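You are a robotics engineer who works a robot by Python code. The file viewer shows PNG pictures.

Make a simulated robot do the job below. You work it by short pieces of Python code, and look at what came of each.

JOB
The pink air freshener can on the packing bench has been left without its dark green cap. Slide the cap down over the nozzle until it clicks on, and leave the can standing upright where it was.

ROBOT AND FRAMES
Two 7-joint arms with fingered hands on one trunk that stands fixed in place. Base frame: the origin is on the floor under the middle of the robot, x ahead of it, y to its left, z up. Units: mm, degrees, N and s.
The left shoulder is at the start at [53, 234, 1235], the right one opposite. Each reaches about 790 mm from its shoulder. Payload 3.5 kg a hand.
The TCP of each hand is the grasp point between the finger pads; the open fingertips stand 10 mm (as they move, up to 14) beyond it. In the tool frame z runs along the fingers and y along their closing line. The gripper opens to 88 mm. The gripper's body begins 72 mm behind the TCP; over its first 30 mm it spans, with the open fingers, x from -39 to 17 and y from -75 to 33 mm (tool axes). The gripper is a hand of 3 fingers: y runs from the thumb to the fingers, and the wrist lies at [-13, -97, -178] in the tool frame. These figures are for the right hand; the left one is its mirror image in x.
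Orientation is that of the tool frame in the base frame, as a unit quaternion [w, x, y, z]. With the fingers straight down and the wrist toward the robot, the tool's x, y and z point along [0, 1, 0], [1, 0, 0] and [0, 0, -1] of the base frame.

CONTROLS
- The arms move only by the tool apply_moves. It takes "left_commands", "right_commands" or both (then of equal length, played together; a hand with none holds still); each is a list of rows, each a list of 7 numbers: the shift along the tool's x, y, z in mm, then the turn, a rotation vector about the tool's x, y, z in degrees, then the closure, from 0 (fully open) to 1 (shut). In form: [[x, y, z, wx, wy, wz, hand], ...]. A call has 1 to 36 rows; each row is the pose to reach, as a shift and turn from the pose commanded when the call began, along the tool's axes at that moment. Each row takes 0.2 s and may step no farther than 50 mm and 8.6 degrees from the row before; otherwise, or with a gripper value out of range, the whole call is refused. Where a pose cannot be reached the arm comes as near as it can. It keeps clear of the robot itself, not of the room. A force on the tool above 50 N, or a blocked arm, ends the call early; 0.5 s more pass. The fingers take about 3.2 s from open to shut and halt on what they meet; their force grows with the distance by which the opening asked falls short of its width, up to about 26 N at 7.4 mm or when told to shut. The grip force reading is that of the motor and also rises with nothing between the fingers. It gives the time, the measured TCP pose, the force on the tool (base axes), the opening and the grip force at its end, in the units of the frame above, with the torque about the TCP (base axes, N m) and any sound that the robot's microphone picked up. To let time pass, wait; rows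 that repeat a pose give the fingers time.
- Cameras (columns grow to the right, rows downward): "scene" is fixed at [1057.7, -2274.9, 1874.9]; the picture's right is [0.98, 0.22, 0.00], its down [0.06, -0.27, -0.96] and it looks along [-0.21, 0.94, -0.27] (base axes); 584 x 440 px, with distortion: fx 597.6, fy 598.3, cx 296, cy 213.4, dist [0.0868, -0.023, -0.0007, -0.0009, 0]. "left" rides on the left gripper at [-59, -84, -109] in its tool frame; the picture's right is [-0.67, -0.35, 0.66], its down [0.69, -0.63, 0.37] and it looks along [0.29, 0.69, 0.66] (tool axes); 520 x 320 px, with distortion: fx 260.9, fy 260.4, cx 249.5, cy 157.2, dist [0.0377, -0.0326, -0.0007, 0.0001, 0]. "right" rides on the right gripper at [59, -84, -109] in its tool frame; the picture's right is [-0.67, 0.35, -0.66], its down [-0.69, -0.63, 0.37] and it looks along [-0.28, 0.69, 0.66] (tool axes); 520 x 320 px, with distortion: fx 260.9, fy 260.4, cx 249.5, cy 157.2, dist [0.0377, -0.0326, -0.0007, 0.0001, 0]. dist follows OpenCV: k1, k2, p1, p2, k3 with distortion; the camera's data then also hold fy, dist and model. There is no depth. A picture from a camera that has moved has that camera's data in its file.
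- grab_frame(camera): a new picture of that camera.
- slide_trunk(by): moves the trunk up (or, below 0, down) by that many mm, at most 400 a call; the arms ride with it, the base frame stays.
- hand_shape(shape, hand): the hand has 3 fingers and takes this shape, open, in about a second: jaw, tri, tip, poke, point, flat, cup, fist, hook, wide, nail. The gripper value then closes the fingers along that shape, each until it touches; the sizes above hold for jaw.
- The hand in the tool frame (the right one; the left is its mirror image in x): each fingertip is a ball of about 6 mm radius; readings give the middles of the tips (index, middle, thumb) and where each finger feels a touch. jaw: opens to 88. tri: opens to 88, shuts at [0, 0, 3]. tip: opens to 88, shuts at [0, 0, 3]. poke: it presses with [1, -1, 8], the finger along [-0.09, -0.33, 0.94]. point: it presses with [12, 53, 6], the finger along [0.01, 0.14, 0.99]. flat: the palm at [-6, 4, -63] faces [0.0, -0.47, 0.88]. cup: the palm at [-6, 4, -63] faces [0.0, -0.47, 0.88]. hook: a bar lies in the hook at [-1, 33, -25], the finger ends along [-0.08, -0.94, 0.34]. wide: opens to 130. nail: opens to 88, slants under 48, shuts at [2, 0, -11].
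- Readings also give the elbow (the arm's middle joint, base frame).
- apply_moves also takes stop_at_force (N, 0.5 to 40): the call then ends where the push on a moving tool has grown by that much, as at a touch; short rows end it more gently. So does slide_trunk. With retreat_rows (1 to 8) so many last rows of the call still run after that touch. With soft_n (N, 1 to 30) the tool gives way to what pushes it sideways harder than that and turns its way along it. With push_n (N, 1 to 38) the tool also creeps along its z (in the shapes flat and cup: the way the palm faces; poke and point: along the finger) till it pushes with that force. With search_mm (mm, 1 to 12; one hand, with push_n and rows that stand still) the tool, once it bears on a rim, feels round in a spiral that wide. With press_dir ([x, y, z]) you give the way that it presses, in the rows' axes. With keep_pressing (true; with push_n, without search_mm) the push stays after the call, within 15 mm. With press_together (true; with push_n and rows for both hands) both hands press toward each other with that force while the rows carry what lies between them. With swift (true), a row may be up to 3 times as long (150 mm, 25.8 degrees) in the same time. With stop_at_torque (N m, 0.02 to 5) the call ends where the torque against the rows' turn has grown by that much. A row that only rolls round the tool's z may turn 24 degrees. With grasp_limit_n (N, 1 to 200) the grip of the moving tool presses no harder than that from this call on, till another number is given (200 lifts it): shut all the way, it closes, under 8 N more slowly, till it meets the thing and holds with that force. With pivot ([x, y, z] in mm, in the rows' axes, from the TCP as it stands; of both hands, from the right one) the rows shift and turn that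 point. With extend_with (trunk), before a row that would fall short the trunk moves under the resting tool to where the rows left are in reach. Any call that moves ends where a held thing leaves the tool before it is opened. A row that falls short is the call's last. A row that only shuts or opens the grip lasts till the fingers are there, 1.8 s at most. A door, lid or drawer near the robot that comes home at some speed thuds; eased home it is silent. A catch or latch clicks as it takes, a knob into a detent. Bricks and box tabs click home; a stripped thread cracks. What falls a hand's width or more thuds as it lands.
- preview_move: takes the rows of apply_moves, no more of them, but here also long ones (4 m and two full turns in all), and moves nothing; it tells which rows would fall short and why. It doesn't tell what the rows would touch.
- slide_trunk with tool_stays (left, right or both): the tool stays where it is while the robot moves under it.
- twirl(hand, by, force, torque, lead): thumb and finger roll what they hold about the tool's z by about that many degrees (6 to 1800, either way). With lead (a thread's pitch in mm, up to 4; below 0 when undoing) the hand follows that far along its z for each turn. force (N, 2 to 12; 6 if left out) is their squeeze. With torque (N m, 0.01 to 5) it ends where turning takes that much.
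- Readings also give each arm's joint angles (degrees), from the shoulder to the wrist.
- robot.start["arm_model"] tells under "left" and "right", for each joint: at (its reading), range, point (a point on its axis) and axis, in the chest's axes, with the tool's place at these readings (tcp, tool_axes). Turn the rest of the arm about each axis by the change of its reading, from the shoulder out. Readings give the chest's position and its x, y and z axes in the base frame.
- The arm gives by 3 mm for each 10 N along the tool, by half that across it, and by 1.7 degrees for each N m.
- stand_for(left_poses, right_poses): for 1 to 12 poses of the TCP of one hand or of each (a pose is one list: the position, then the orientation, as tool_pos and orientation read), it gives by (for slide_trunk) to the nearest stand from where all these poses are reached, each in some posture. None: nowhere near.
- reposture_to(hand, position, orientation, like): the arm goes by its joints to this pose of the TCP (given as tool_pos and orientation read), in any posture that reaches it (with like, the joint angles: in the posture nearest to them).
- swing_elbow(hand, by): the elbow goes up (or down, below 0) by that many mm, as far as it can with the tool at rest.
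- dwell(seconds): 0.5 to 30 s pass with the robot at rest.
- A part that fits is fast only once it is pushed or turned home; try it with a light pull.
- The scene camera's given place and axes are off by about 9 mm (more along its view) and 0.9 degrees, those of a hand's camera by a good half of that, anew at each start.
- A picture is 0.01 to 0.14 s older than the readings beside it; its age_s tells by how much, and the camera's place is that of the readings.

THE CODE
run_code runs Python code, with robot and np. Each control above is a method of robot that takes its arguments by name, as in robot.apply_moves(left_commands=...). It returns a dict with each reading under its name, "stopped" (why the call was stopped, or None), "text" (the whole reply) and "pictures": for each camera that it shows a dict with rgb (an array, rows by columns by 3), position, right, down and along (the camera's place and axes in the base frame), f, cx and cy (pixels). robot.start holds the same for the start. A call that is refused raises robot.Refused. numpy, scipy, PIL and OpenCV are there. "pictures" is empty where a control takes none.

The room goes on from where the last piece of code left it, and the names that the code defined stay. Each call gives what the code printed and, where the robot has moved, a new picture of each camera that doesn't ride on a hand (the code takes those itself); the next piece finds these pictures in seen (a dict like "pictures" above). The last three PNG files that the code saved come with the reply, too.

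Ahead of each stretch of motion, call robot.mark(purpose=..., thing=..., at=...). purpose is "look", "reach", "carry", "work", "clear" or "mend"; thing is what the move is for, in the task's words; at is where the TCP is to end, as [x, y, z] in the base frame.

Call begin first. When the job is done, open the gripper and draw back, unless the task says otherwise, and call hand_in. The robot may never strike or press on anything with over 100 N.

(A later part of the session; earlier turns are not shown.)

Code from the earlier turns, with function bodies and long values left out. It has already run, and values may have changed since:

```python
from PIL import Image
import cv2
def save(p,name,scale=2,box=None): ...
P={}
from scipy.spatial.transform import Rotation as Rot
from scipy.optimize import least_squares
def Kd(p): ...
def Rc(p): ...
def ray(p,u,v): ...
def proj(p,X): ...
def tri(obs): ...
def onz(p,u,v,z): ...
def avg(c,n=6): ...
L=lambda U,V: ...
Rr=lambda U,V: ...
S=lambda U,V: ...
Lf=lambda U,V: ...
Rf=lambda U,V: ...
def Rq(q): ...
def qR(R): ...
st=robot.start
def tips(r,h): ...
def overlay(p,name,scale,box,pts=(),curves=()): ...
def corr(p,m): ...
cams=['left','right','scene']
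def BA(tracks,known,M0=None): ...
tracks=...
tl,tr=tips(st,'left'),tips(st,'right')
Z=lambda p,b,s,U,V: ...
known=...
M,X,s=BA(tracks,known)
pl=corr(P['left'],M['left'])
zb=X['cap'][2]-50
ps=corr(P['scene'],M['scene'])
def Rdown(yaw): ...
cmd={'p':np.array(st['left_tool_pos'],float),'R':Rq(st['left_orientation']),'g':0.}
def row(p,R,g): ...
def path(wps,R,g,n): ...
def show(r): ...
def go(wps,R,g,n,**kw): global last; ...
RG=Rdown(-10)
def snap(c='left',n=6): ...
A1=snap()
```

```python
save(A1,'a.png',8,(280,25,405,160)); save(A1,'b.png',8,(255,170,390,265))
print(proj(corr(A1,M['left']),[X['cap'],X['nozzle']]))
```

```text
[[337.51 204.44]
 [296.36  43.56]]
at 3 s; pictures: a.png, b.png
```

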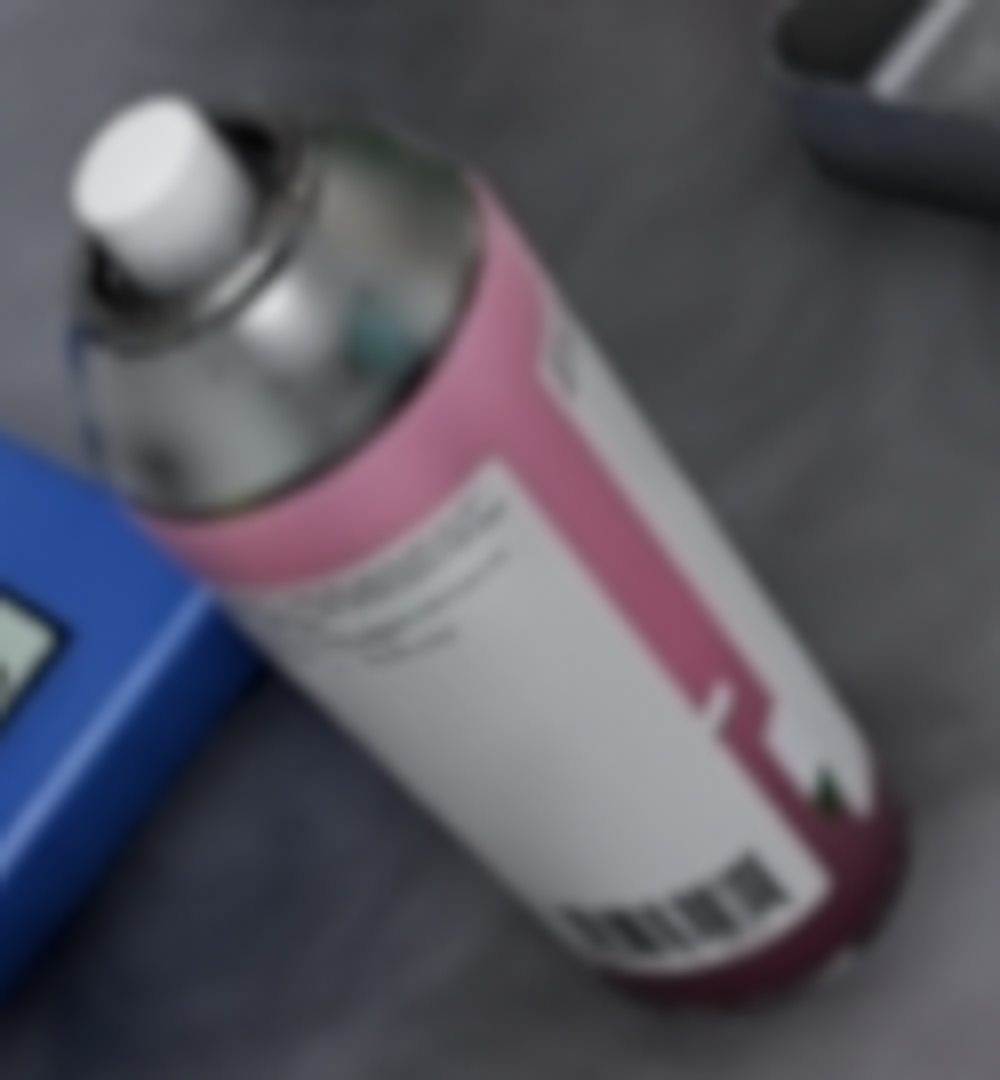

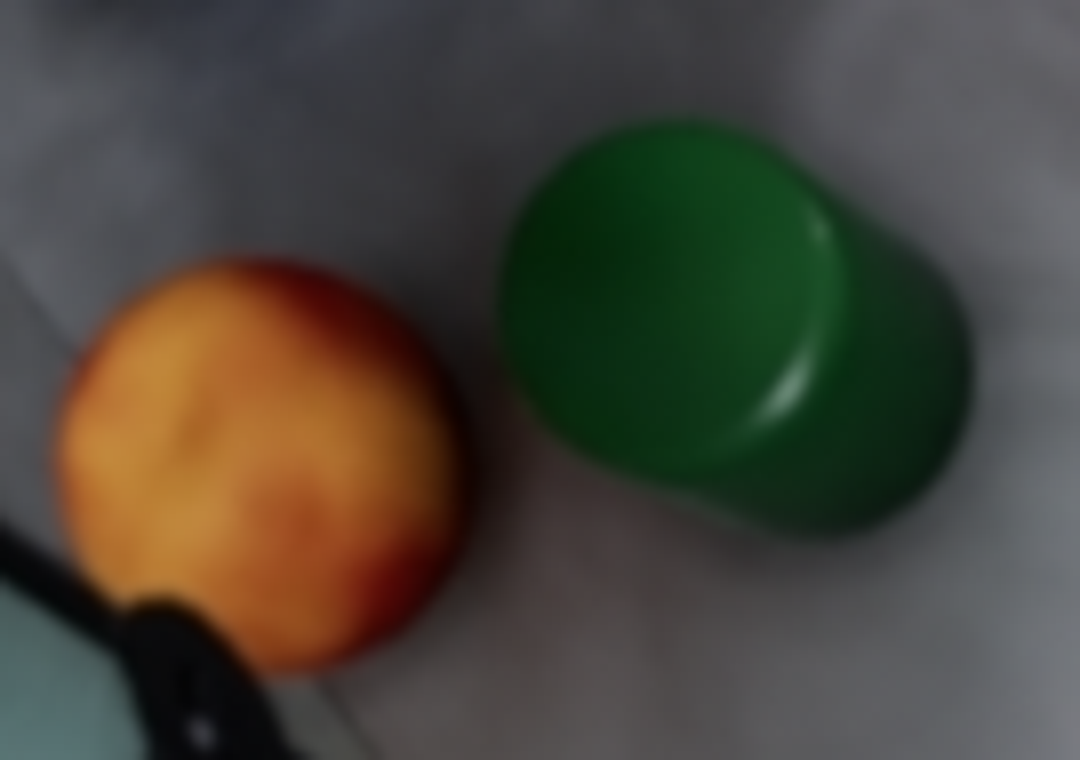

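```python
a=lambda U,V:Z(A1,(280,25),8,U,V); b=lambda U,V:Z(A1,(255,170),8,U,V); af=lambda U,V:Z(A1,(0,0),2.5,U,V)
tracks['cap'].append(b(672,297)); tracks['nozzle'].append(a(133,162)); tracks['lc'].append(a(497,458)); tracks['ll'].append(a(833,885)); tracks['gm'].append(a(828,795)); tracks['ln'].append(a(720,700))
tracks['stem']=[Lf(696,513),af(570,694)]
tracks['peach']=[Lf(800,451),b(263,463)]
tracks['disc']=[Lf(743,224),af(617,257)]
tracks['d1']=[Lf(812,228),af(704,247)];tracks['d2']=[Lf(828,243),af(723,261)];tracks['d3']=[Lf(761,307),af(646,359)];tracks['d4']=[Lf(747,291),af(628,339)]
tracks['s1']=[Lf(371,91),af(108,138)];tracks['s2']=[Lf(333,146),af(66,215)];tracks['s3']=[Lf(433,137),af(216,194)];tracks['s4']=[Lf(397,189),af(174,264)]
M,X,s=BA(tracks,known); print(M,s.cost)
for n in X: print(n,X[n],[ (proj(corr(p,M[p['cam']]),X[n])[0]-[u,v]).round(1).tolist() for p,u,v in tracks[n]])
def circ(c,r,n=90,R=np.eye(3)):
    t=np.linspace(0,2*np.pi,n,endpoint=False); return np.array(c)+np.c_[r*np.cos(t),r*np.sin(t),0*t]@R.T
c=X['cap'];n=X['nozzle']
cur=[circ(c,26),circ(c-[0,0,50],26),circ(n,8),circ([n[0],n[1],c[2]-50],26.5),circ(n-[0,0,36],26.5)]
overlay(corr(A1,M['left']),'a.png',5,(270,25,420,250),[],cur)
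```

```text
{'left': array([-0.27,  1.07, -1.03, -0.71, -0.01, -0.09]), 'right': array([ 0.25,  1.6 , 11.76, -0.35, -0.45,  0.11]), 'scene': array([-0.88,  0.36,  2.21,  0.34, -0.31,  0.26])} 10.210514309133163
cap [596.75 229.77 950.57] [[0.2, 0.3], [0.0, 0.1], [0.0, -0.2], [-0.2, -0.1]]
nozzle [ 656.66  130.   1092.73] [[-0.1, -0.4], [-0.1, -0.1], [0.1, 0.2]]
lc [ 630.48  128.01 1043.32] [[0.1, 0.1], [-0.1, 0.1], [-0.1, -0.1]]
ln [630.2  124.14 975.26] [[-0.1, 0.6], [0.3, -0.1], [0.1, -0.1]]
ll [630.67 127.36 918.01] [[0.0, 0.2], [-0.1, 0.1], [-0.1, -0.3]]
gm [631.68 119.3  934.05] [[-0.2, 0.1], [0.2, -0.1], [0.2, 0.0]]
egg1 [626.34 -36.48 930.91] [[0.1, -0.0], [-0.0, -0.2], [-0.1, 0.2]]
egg2 [687.89 -35.82 927.9 ] [[-0.1, -0.1], [-0.1, 0.1]]
egg3 [ 685.87 -105.12  929.33] [[-0.0, -0.0], [-0.0, 0.0]]
egg4 [ 627.21 -105.21  930.25] [[-0.0, -0.0], [-0.0, 0.0]]
sw [886.42 -66.55 941.56] [[-0.2, -0.3], [-0.4, 0.1]]
apple [637.45 400.36 941.41] [[-0.0, -0.0], [-0.1, 0.0]]
juice [629.75 643.74 927.42] [[0.1, 0.0], [0.1, -0.1]]
stem [635.76 394.56 975.18] [[0.1, 0.1], [-0.1, -0.0]]
peach [638.1  299.28 937.57] [[0.1, 0.1], [-0.1, -0.1]]
disc [903.21 200.77 928.73] [[-0.2, 0.3], [0.1, -0.2]]
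d1 [836.39 156.18 916.78] [[0.1, -0.1], [-0.1, 0.1]]
d2 [786.31 159.61 938.42] [[-0.0, 0.0], [0.0, -0.0]]
d3 [784.9  243.37 941.47] [[-0.0, 0.0], [0.0, -0.0]]
d4 [819.12 243.04 936.51] [[0.1, -0.2], [-0.0, 0.1]]
s1 [1173.57  381.68 1234.93] [[-0.0, 0.0], [0.0, -0.0]]
s2 [1174.23  461.01 1235.12] [[-0.0, 0.1], [0.0, -0.0]]
s3 [1191.83  386.08 1146.48] [[-0.0, 0.1], [0.0, -0.1]]
s4 [1178.3   463.99 1148.74] [[-0.0, 0.0], [0.0, -0.0]]
at 3 s; pictures: a.png
```

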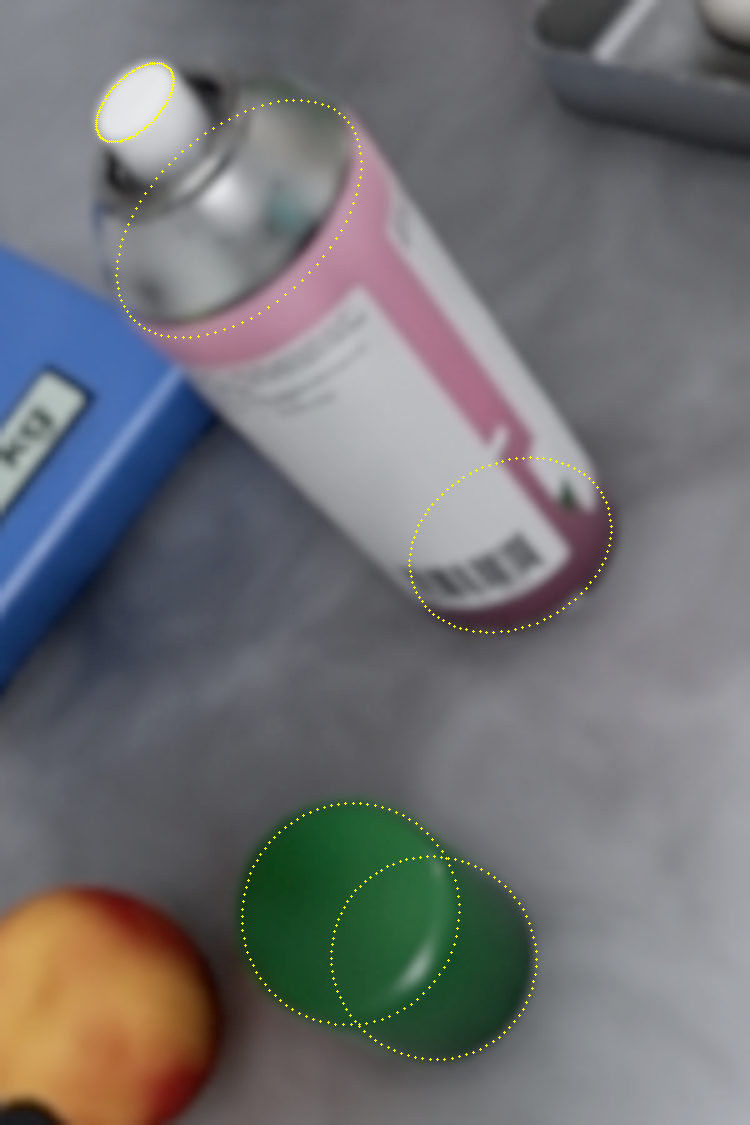

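```python
r=go([(585,232,1050),(596.5,230,985)],RG,0.12,7)
A2=snap(); A2['read']=r
overlay(corr(A2,M['left']),'a.png',4,(180,0,440,320),tips(r,'left'),cur)
save(A2,'l.png',2.5)
```

```text
t: 4.5
left_tool_pos: [596.5, 230.0, 985.8]
left_orientation: [-0.002, 0.767, 0.641, -0.001]
left_contact_force: [0.3, 0.4, 0.0]
left_wrist_torque: [0.02, 0.0, -0.04]
left_gripper_width: 80.2
left_finger_force: 0.1
left_shape: jaw
left_fingertips: [[-5.6, 41.3, 4.9], [9.1, 44.6, 3.1], [0.1, -46.2, 2.5]]
left_joint angles: [59.0, 54.8, -48.1, 90.4, 75.6, -76.3, 57.2]
left_elbow: [272.7, 429.5, 1146.9]
left joints allow a turn about the tool's z of: [90.0, -90.0]
trunk travel left (down, up): [-292.0, 163.0]
chest position: [-4.5, 0.6, 1215.4]
chest axes: [[0.9972, 0.0, -0.0751], [0.0, 1.0, -0.0006], [0.0751, 0.0006, 0.9972]]
at 5 s; pictures: scene, a.png, l.png
```

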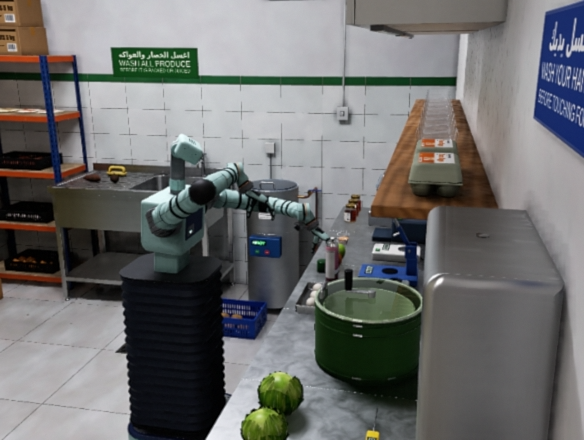

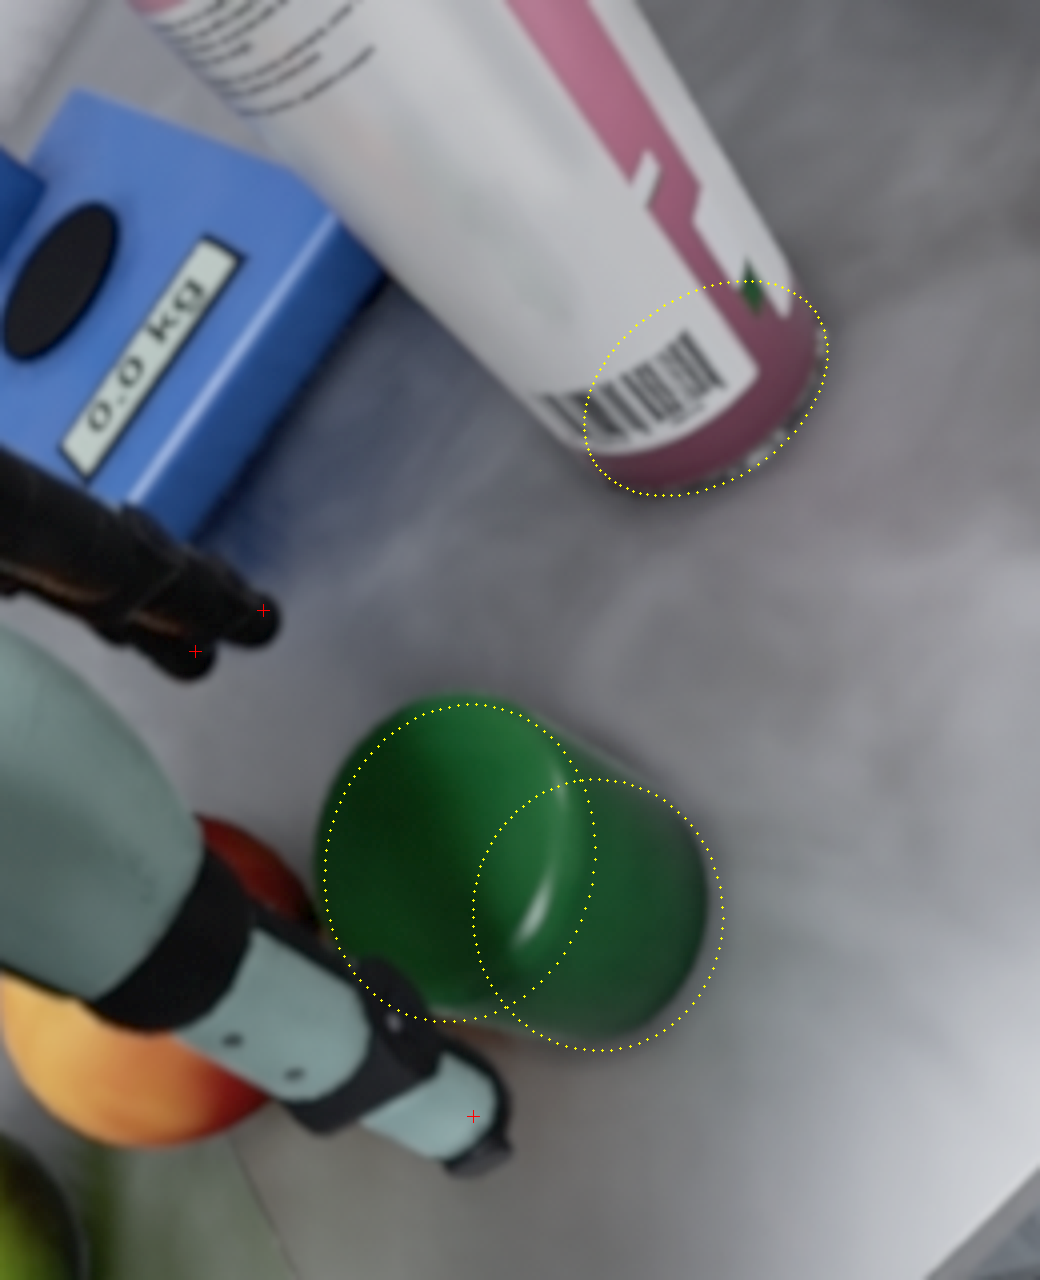

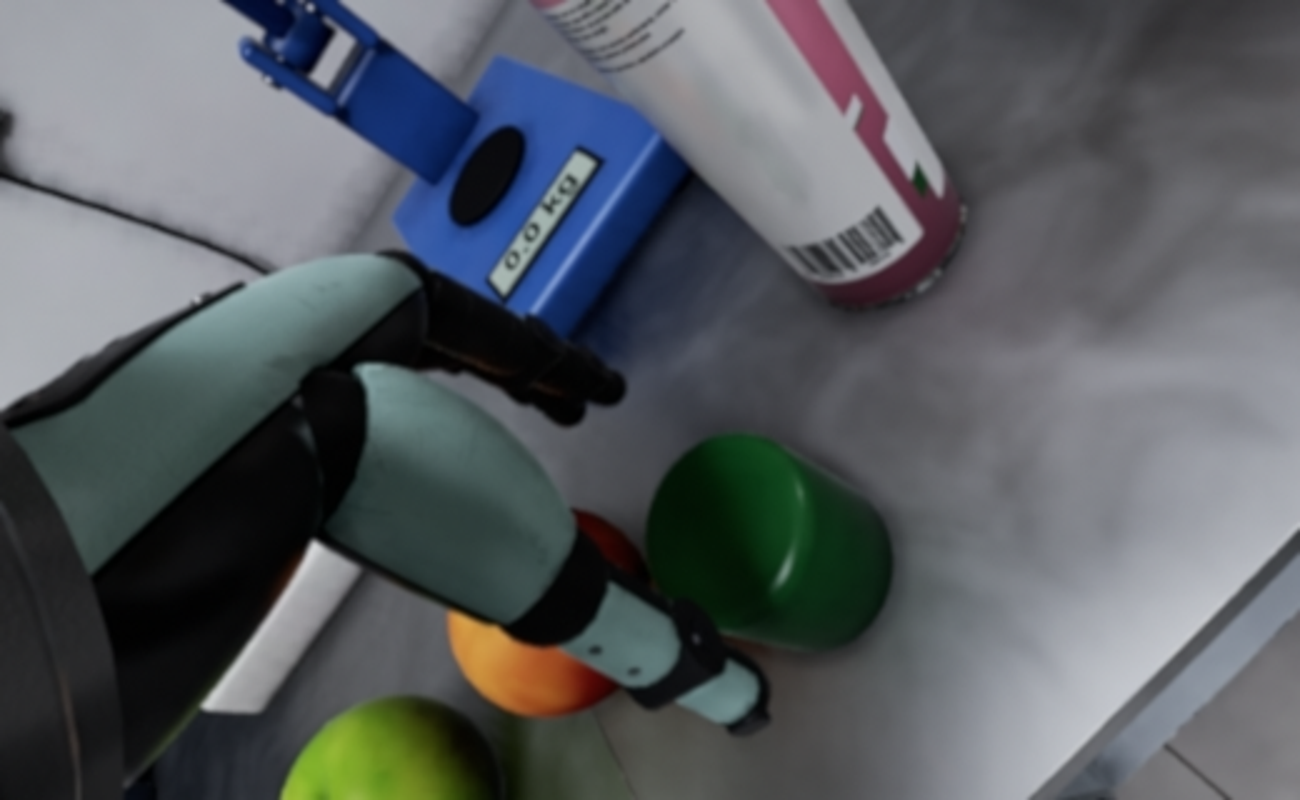

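```python
a2=lambda U,V:Z(A2,(180,0),4,U,V)
tracks['ll'].append(a2(760,372)); tracks['gm'].append(a2(753,290)); tracks['disc'].append(a2(61,281))
tracks['d1'].append(a2(207,232));tracks['d2'].append(a2(247,258));tracks['d3'].append(a2(85,483));tracks['d4'].append(a2(56,450))
tracks['nt']=[a(723,682),a2(648,150)]; tracks['nk']=[a(775,703),a2(701,186)]; tracks['bc']=[a(753,850),a2(690,330)]
from scipy.spatial import ConvexHull
from scipy.ndimage import map_coordinates
def green(p):
    I=p['rgb'].astype(float); return I[...,1]-(I[...,0]+I[...,2])/2
def cap_pts(c,r,h,R=np.eye(3),fil=2.5,rt=None):
    c=np.array(c); z=R[:,2]; rt=r if rt is None else rt
    return np.vstack([circ(c,r,72,R),circ(c+z*(h-fil),rt,72,R),circ(c+z*(h-fil*.3),rt-fil*.3,72,R),circ(c+z*h,rt-fil,72,R)])
def hull_d(uv,pts):
    E=ConvexHull(uv).equations; return (pts@E[:,:2].T+E[:,2]).max(1)
def cap_edges(p,uv,w=7,n=80):
    H=ConvexHull(uv); V=uv[H.vertices]; V=np.vstack([V,V[:1]]); d=np.r_[0,np.cumsum(np.linalg.norm(np.diff(V,axis=0),axis=1))]
    I=p['rgb'].astype(float); G=(I[...,0]+I[...,2])/2; Gr=green(p); out=[]
    for t in np.linspace(0,d[-1],n,endpoint=False):
        i=min(np.searchsorted(d,t,'right')-1,len(V)-2); e=(V[i+1]-V[i])/(d[i+1]-d[i]); x=V[i]+e*(t-d[i]); nn=np.array([e[1],-e[0]])
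        ss=np.arange(-w,w+.01,.2); Q=x+ss[:,None]*nn
        if Q.min()<0 or Q[:,0].max()>I.shape[1]-1 or Q[:,1].max()>I.shape[0]-1: continue
        pr=map_coordinates(G,[Q[:,1],Q[:,0]],order=3); gr=map_coordinates(Gr,[Q[:,1],Q[:,0]],order=1); g=np.gradient(pr,ss); k=g.argmax()
        if g[k]>5 and 8<k<len(ss)-8 and gr[max(k-15,0)]>7 and gr[min(k+15,len(ss)-1)]<4: out.append(Q[k])
    return np.array(out)
capE=[]
for p,w in ((P['left'],4),(P['right'],4),(A1,5),(A2,8)):
    E=cap_edges(p,proj(corr(p,M[p['cam']]),cap_pts([597,230,900.5],26,50)),w); capE.append((p,E)); print(len(E))
def drawE(p,E,name,scale,box,uv=None):
    im=Image.fromarray(p['rgb']).crop(box); im=np.array(im.resize((int(im.width*scale),int(im.height*scale)),Image.BICUBIC)); im=(255*(im/255.)**0.7).astype(np.uint8)
    if uv is not None:
        V=(uv[ConvexHull(uv).vertices]+.5-np.array(box[:2]))*scale; cv2.polylines(im,[V.round().astype(np.int32)],True,(255,255,0),1)
    for e in (E+.5-np.array(box[:2]))*scale: cv2.circle(im,(int(round(e[0])),int(round(e[1]))),2,(255,0,0),-1)
    Image.fromarray(im).save(name)
def fproj(p,X):
    Y=(np.atleast_2d(X)-p['position'])@np.array([p['right'],p['down'],p['along']]).T; x=Y[:,0]/Y[:,2]; y=Y[:,1]/Y[:,2]; k1,k2,p1,p2,k3=p['dist']; r2=x*x+y*y; q=1+k1*r2+k2*r2*r2
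    return np.c_[p['f']*(x*q+2*p1*x*y+p2*(r2+2*x*x))+p['cx'],p['fy']*(y*q+p1*(r2+2*y*y)+2*p2*x*y)+p['cy']]
def BA2(views,extra,e0,ps=(.4,.08)):
    names=[n for n in tracks]; X0=np.array([X[n] if n in X else tri(tracks[n])[0] for n in names]); nv=len(views); ne=len(e0)
    sig=np.array([4,4,4,.45,.45,.45]*2+[7,7,12,.8,.8,.8])
    def unpack(x):
        Mx={c:x[6*i:6*i+6] for i,c in enumerate(cams)}; D=x[18:18+6*nv].reshape(-1,6); e=x[18+6*nv:18+6*nv+ne]; Xx=dict(zip(names,x[18+6*nv+ne:].reshape(-1,3)))
        C={id(p):corr(p,Mx[p['cam']]+D[i]) for i,p in enumerate(views)}
        for p in (P['right'],P['scene']): C[id(p)]=corr(p,Mx[p['cam']])
        return Mx,D,e,Xx,C
    def f(x):
        Mx,D,e,Xx,C=unpack(x); r=[x[:18]/sig,(D/np.array([ps[0]]*3+[ps[1]]*3)).ravel()]
        for n in names:
            for p,u,v in tracks[n]: r.append((fproj(C[id(p)],Xx[n])[0]-[u,v])/.35)
        for (p,u,v),Xi,s in known: r.append((fproj(C[id(p)],Xi)[0]-[u,v])/s)
        r+=extra(e,Xx,C); return np.concatenate(r)
    s=least_squares(f,np.r_[np.concatenate([M[c] for c in cams]),np.zeros(6*nv),e0,X0.ravel()],loss='soft_l1',f_scale=2,x_scale='jac',max_nfev=40)
    sd=np.sqrt(np.diag(np.linalg.pinv(s.jac.T@s.jac)))
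    return unpack(s.x)+(s,sd)
def ex(e,Xx,C):
    r=[hull_d(fproj(C[id(p)],cap_pts(e[:3],e[3],e[4],rt=e[5])),E)/.8 for p,E in capE]
    r.append((Xx['lc'][:2]-Xx['ll'][:2])/.3); r.append(np.array([Xx['d1'][2]-Xx[k][2] for k in('d2','d3','d4')])/.5)
    return r
M,D,e,X,C,s,sd=BA2([P['left'],A1,A2],ex,[597,230,900.5,26,50,26]); print(M,D,e,sd[:6],sd[36:42],s.cost)
for n in X: print(n,X[n],[ (fproj(C[id(p)],X[n])[0]-[u,v]).round(1).tolist() for p,u,v in tracks[n]])
drawE(A2,capE[3][1],'a.png',8,(245,160,370,275),fproj(C[id(A2)],cap_pts(e[:3],e[3],e[4],rt=e[5])))
```

```text
80
62
78
68
{'left': array([ 0.12,  2.77, -0.78, -0.25, -0.32, -0.15]), 'right': array([ 0.39,  2.55, 12.89, -0.09, -0.3 ,  0.24]), 'scene': array([-2.79,  1.39, -3.62,  0.36, -0.24, -0.01])} [[ 0.14  0.23 -0.14 -0.09  0.04 -0.01]
 [-0.21 -0.11  0.59  0.04 -0.07 -0.01]
 [ 0.07 -0.09 -0.39  0.04  0.02  0.02]] [602.04 230.8  897.35  26.51  53.31  26.43] [1.15 1.1  2.1  0.18 0.14 0.16] [1.97 1.22 1.87 0.19 0.54 0.16] 51.50833612422721
cap [599.85 230.25 950.29] [[0.3, 0.2], [0.0, -0.0], [0.1, -0.1], [-0.1, -0.1]]
nozzle [ 658.72  130.25 1093.15] [[-0.1, -0.3], [-0.1, -0.1], [0.1, 0.2]]
lc [ 633.65  127.96 1042.6 ] [[0.1, -0.0], [0.0, 0.3], [-0.2, -0.2]]
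ln [633.37 124.26 974.85] [[-0.1, 0.6], [0.3, -0.1], [0.1, -0.1]]
ll [633.71 127.74 918.32] [[0.0, 0.3], [-0.3, -0.2], [-0.1, -0.1], [0.0, 0.0]]
gm [635.5  119.52 933.22] [[-0.4, 0.1], [0.3, -0.1], [0.0, 0.2], [0.2, -0.1]]
egg1 [629.32 -36.76 930.75] [[0.1, -0.1], [-0.0, -0.3], [-0.1, 0.3]]
egg2 [691.06 -36.17 928.11] [[-0.1, -0.1], [-0.1, 0.1]]
egg3 [ 688.75 -105.52  929.77] [[-0.0, -0.0], [-0.0, 0.0]]
egg4 [ 630.12 -105.66  930.09] [[-0.0, -0.0], [-0.0, 0.0]]
sw [889.28 -66.94 943.67] [[-0.1, -0.2], [-0.2, 0.1]]
apple [640.4  400.91 942.24] [[-0.0, -0.0], [-0.0, 0.0]]
juice [632.81 643.88 928.82] [[0.1, 0.0], [0.1, -0.1]]
stem [639.65 395.87 974.35] [[0.1, 0.1], [-0.0, -0.0]]
peach [642.33 300.18 936.44] [[0.1, 0.1], [-0.0, -0.0]]
disc [903.1  200.44 934.42] [[-0.1, 0.2], [0.1, -0.2], [-0.0, 0.1]]
d1 [822.39 158.05 935.64] [[0.2, 0.1], [-0.8, -0.3], [0.5, 0.2]]
d2 [794.05 159.03 935.47] [[-0.0, -0.1], [0.4, 0.2], [-0.3, -0.1]]
d3 [796.19 244.13 935.59] [[-0.2, -0.2], [0.4, -0.0], [-0.2, 0.1]]
d4 [825.47 244.09 935.62] [[-0.2, -0.0], [0.0, 0.6], [0.1, -0.4]]
s1 [1170.86  380.51 1241.04] [[0.0, -0.0], [-0.0, 0.0]]
s2 [1172.26  459.73 1241.1 ] [[-0.0, 0.0], [0.0, -0.0]]
s3 [1189.51  384.67 1153.18] [[0.0, -0.0], [-0.0, 0.0]]
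s4 [1177.08  462.57 1155.05] [[0.0, -0.1], [-0.0, 0.1]]
nt [633.76 122.61 976.7 ] [[-0.1, 0.0], [0.1, -0.0]]
nk [635.47 117.75 960.8 ] [[-0.0, 0.0], [0.0, -0.0]]
bc [634.05 133.53 941.87] [[0.1, -0.0], [-0.1, 0.0]]
at 5 s; pictures: a.png
```

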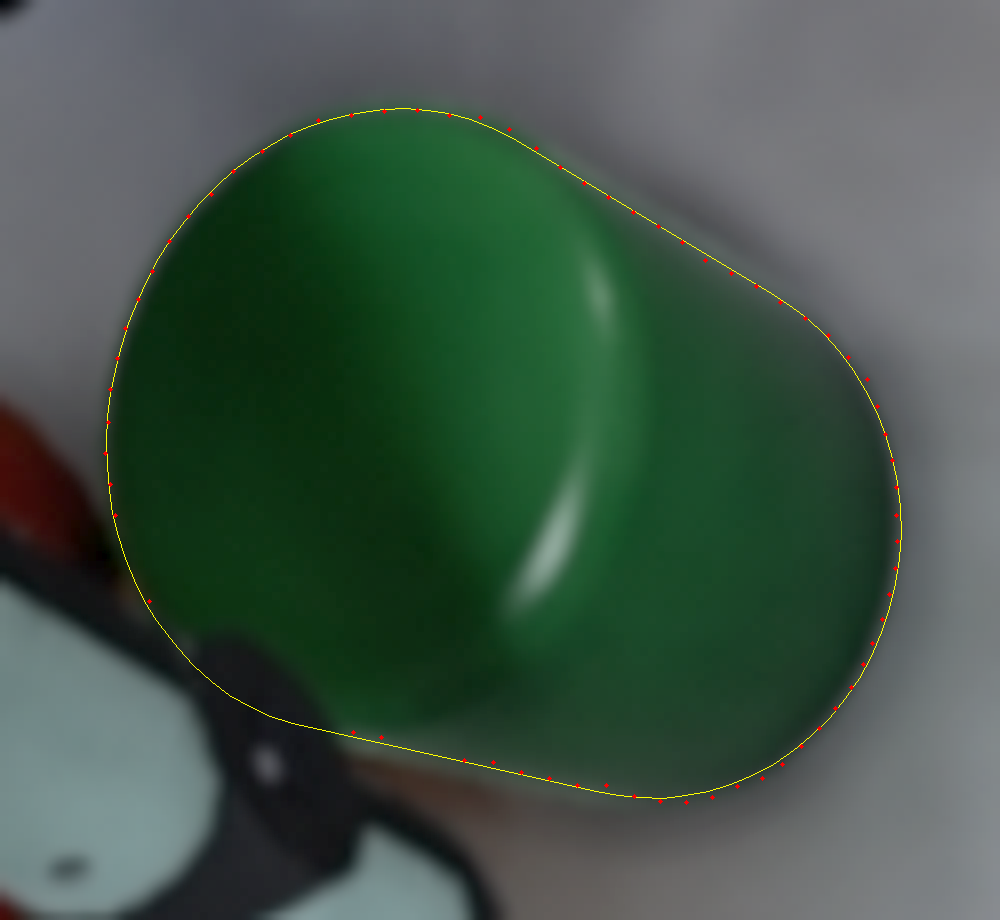

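```python
capfit=e.copy()
robot.mark(purpose='reach',thing='dark green cap',at=[601.5,229.5,937])
pg=np.array([601.5,229.5,937.])
rows=path([(600.5,229.6,965),pg],RG,0.2,5)+[row(pg,RG,0.2),row(pg,RG,1)]
r=robot.apply_moves(left_commands=rows[:5]+[row(pg,RG,1)],grasp_limit_n=20); cmd.update(p=pg,R=RG,g=1.); show(r)
A3=snap(); A3['read']=r
overlay(corr(A3,M['left']),'a.png',5,(160,110,380,320),tips(r,'left'),[cap_pts(e[:3],e[3],e[4])[:144]])
save(A3,'l.png',2.5)
```

```text
t: 7.5
left_tool_pos: [600.5, 230.0, 938.5]
left_orientation: [-0.002, 0.767, 0.642, -0.001]
left_contact_force: [-0.4, 0.2, -0.3]
left_wrist_torque: [0.0, 0.01, 0.03]
left_gripper_width: 47.6
left_finger_force: 20.2
left_shape: jaw
left_fingertips: [[-4.7, 31.0, 3.5], [8.7, 28.6, 3.6], [-1.5, -32.5, 2.7]]
left_touch: [[-4.7, 28.1, 2.7], [7.4, 25.6, 3.3], [-1.2, -28.8, 3.5]]
left_joint angles: [55.4, 51.4, -49.3, 86.4, 69.6, -70.4, 54.5]
left_elbow: [265.9, 423.2, 1124.0]
left joints allow a turn about the tool's z of: [80.0, -100.0]
trunk travel left (down, up): [-292.0, 163.0]
chest position: [-4.5, 0.6, 1215.4]
chest axes: [[0.9972, 0.0, -0.0751], [0.0, 1.0, -0.0005], [0.0751, 0.0005, 0.9972]]
at 7 s; pictures: scene, a.png, l.png
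```

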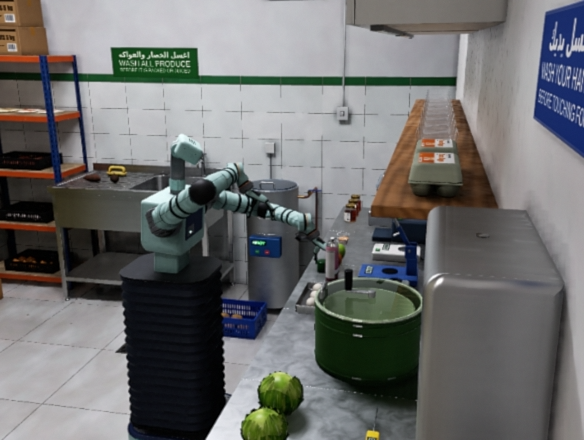

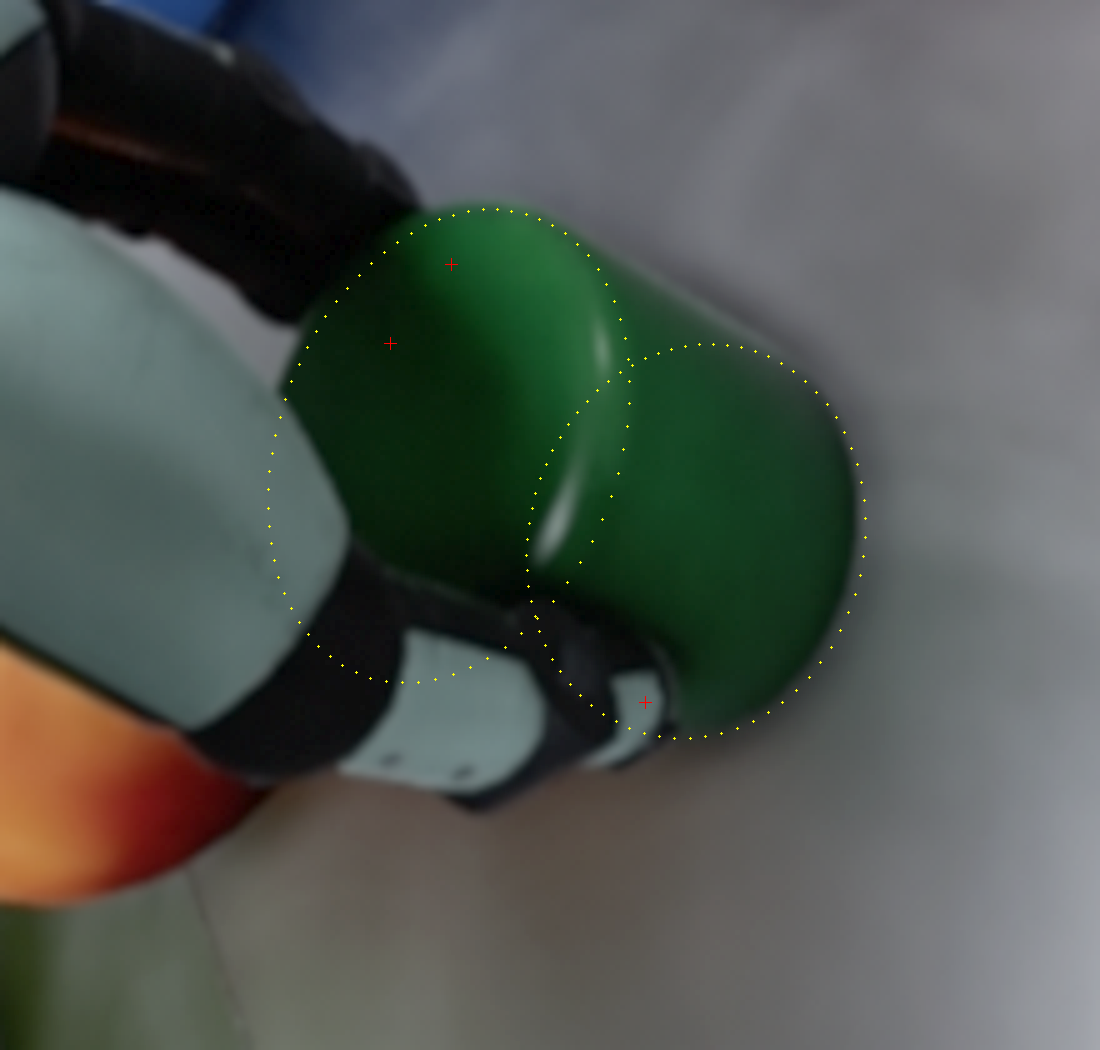

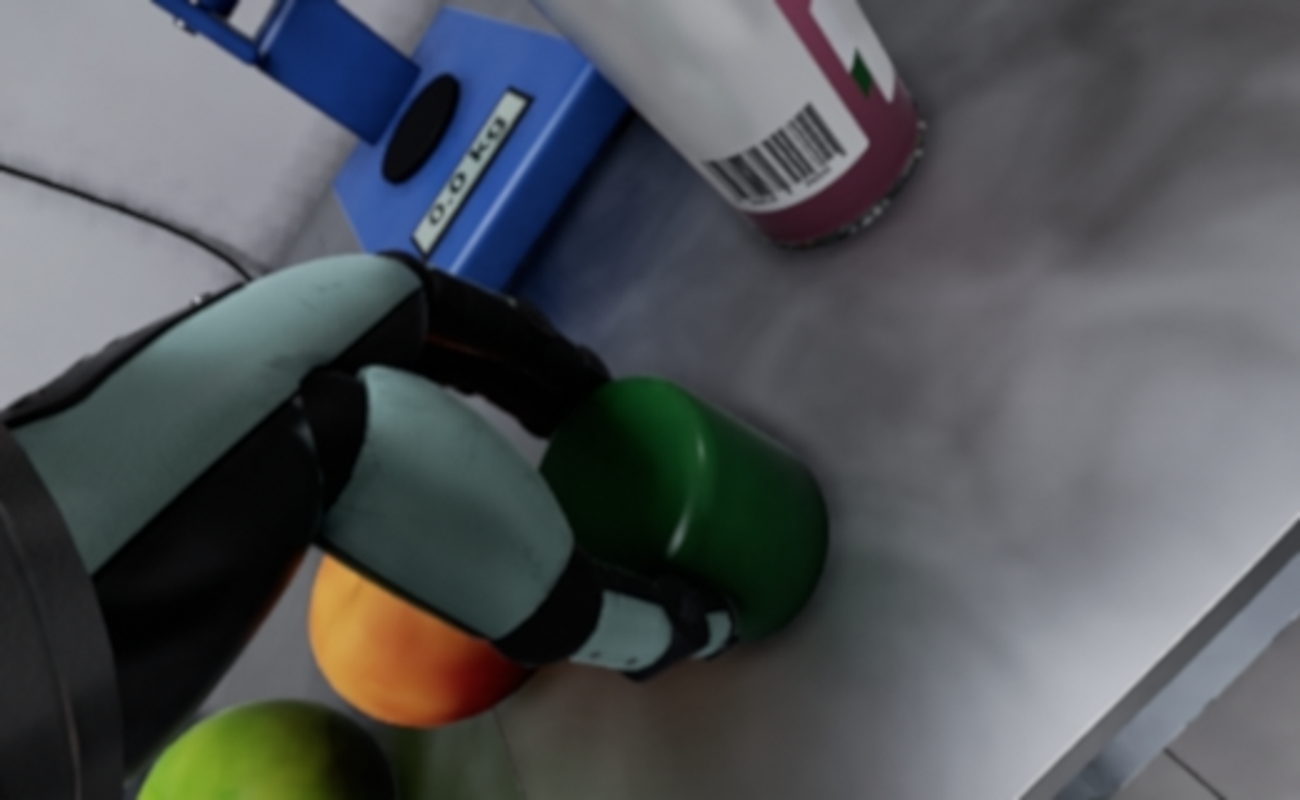

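```python
robot.mark(purpose='carry',thing='dark green cap',at=[659,130,1150])
r=go([(601.5,229.5,1000),(607,220,1105),(628,184,1152),(659,130,1150)],RG,1.,14)
A4=snap(); A4['read']=r; S4=snap('scene',10); R4=snap('right')
n=X['nozzle']
overlay(corr(A4,M['left']),'a.png',5,(190,120,430,320),[],[circ([n[0],n[1],898],26.5),circ([n[0],n[1],1060],26.5)])
save(S4,'s.png',12,(300,205,365,290)); save(R4,'r.png',2.5)
```

```text
t: 10.8
left_tool_pos: [657.9, 130.6, 1151.2]
left_orientation: [-0.002, 0.767, 0.641, -0.001]
left_contact_force: [0.7, -0.2, -0.4]
left_wrist_torque: [0.01, 0.01, 0.01]
left_gripper_width: 45.7
left_finger_force: 20.8
left_shape: jaw
left_fingertips: [[-4.5, 30.5, 2.7], [8.7, 28.6, 3.6], [-0.1, -31.8, 3.3]]
left_touch: [[-5.1, 27.7, 3.2], [7.5, 26.2, 2.8], [-0.1, -28.7, 2.8]]
left_joint angles: [87.2, 39.1, -49.6, 65.9, 89.2, -93.5, 58.9]
left_elbow: [341.0, 321.8, 1238.0]
left joints allow a turn about the tool's z of: [50.0, -70.0]
trunk travel left (down, up): [-292.0, 163.0]
chest position: [-5.7, 0.0, 1215.6]
chest axes: [[0.9972, 0.0, -0.0754], [0.0, 1.0, -0.0002], [0.0754, 0.0002, 0.9972]]
at 11 s; pictures: scene, a.png, s.png, r.png
```

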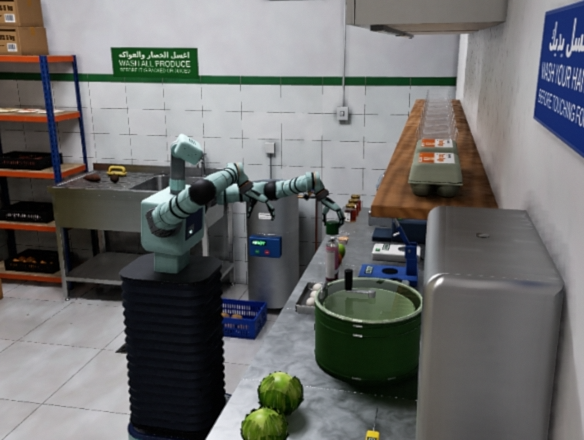

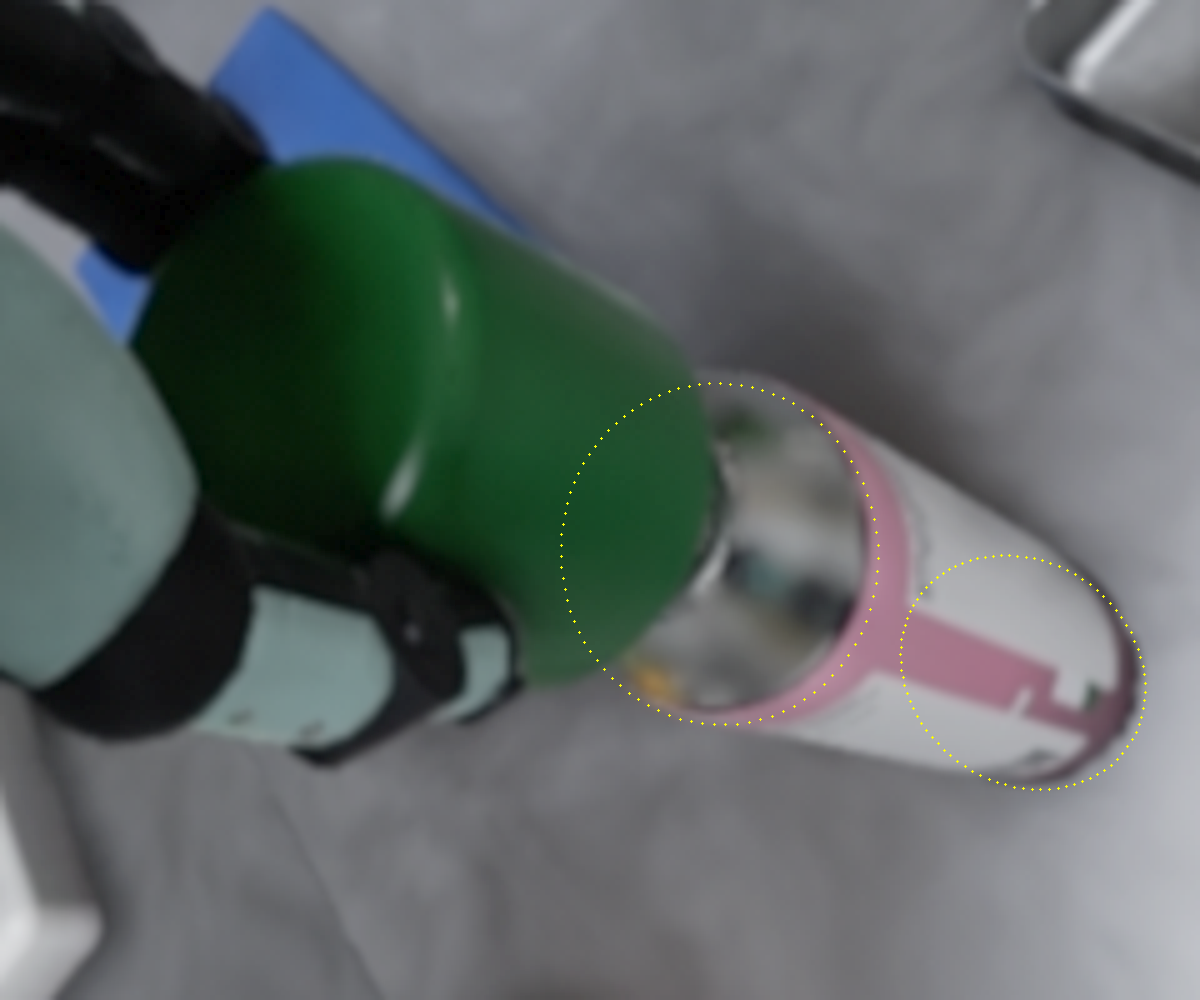

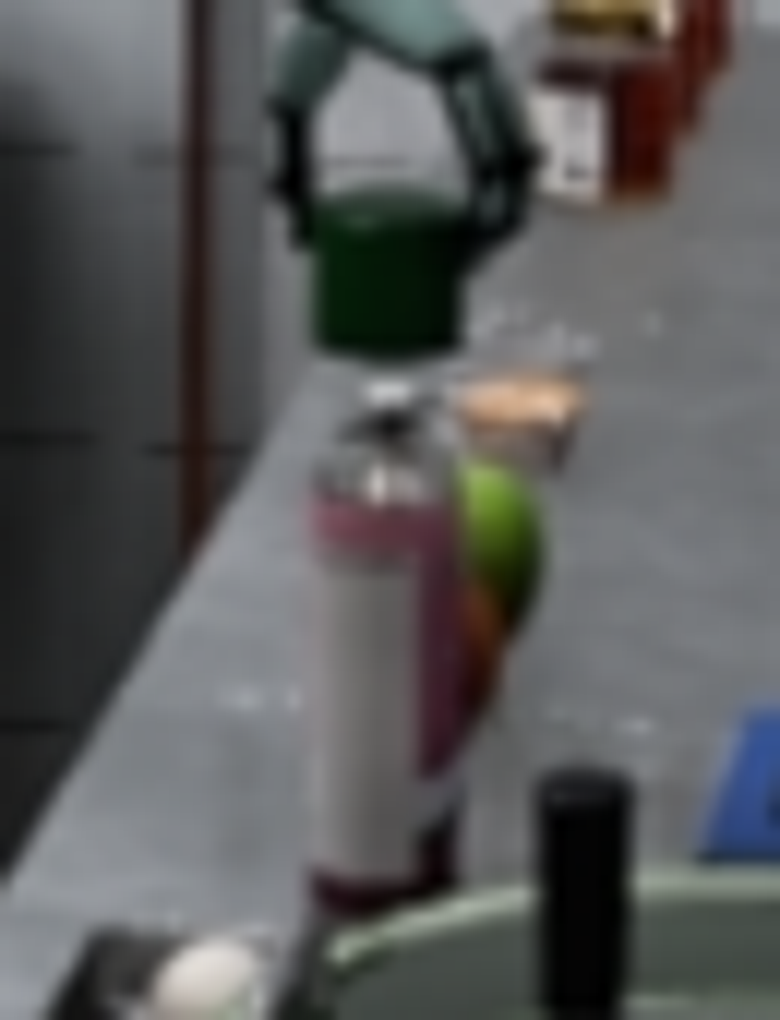

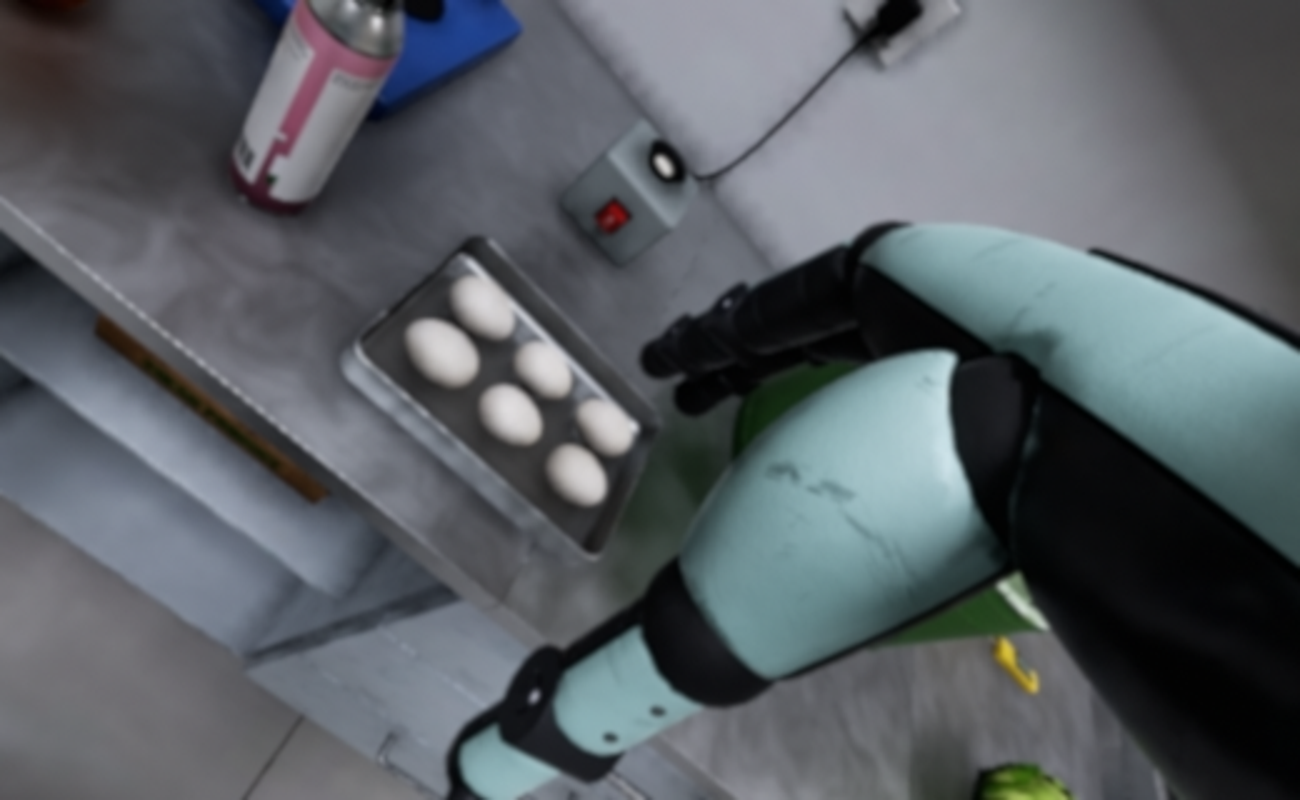

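```python
overlay(A4,'a.png',9,(290,180,430,290)); overlay(A3,'b.png',6,(150,0,380,115))
bx=(205,140,345,270)
i3=np.array(Image.fromarray(A3['rgb']).crop(bx).resize((700,650),Image.BICUBIC)); i4=np.array(Image.fromarray(A4['rgb']).crop(bx).resize((700,650),Image.BICUBIC))
Image.fromarray((255*(np.hstack([i3,i4])/255.)**.6).astype(np.uint8)).save('c.png')
```

```text
at 11 s; pictures: a.png, b.png, c.png
```

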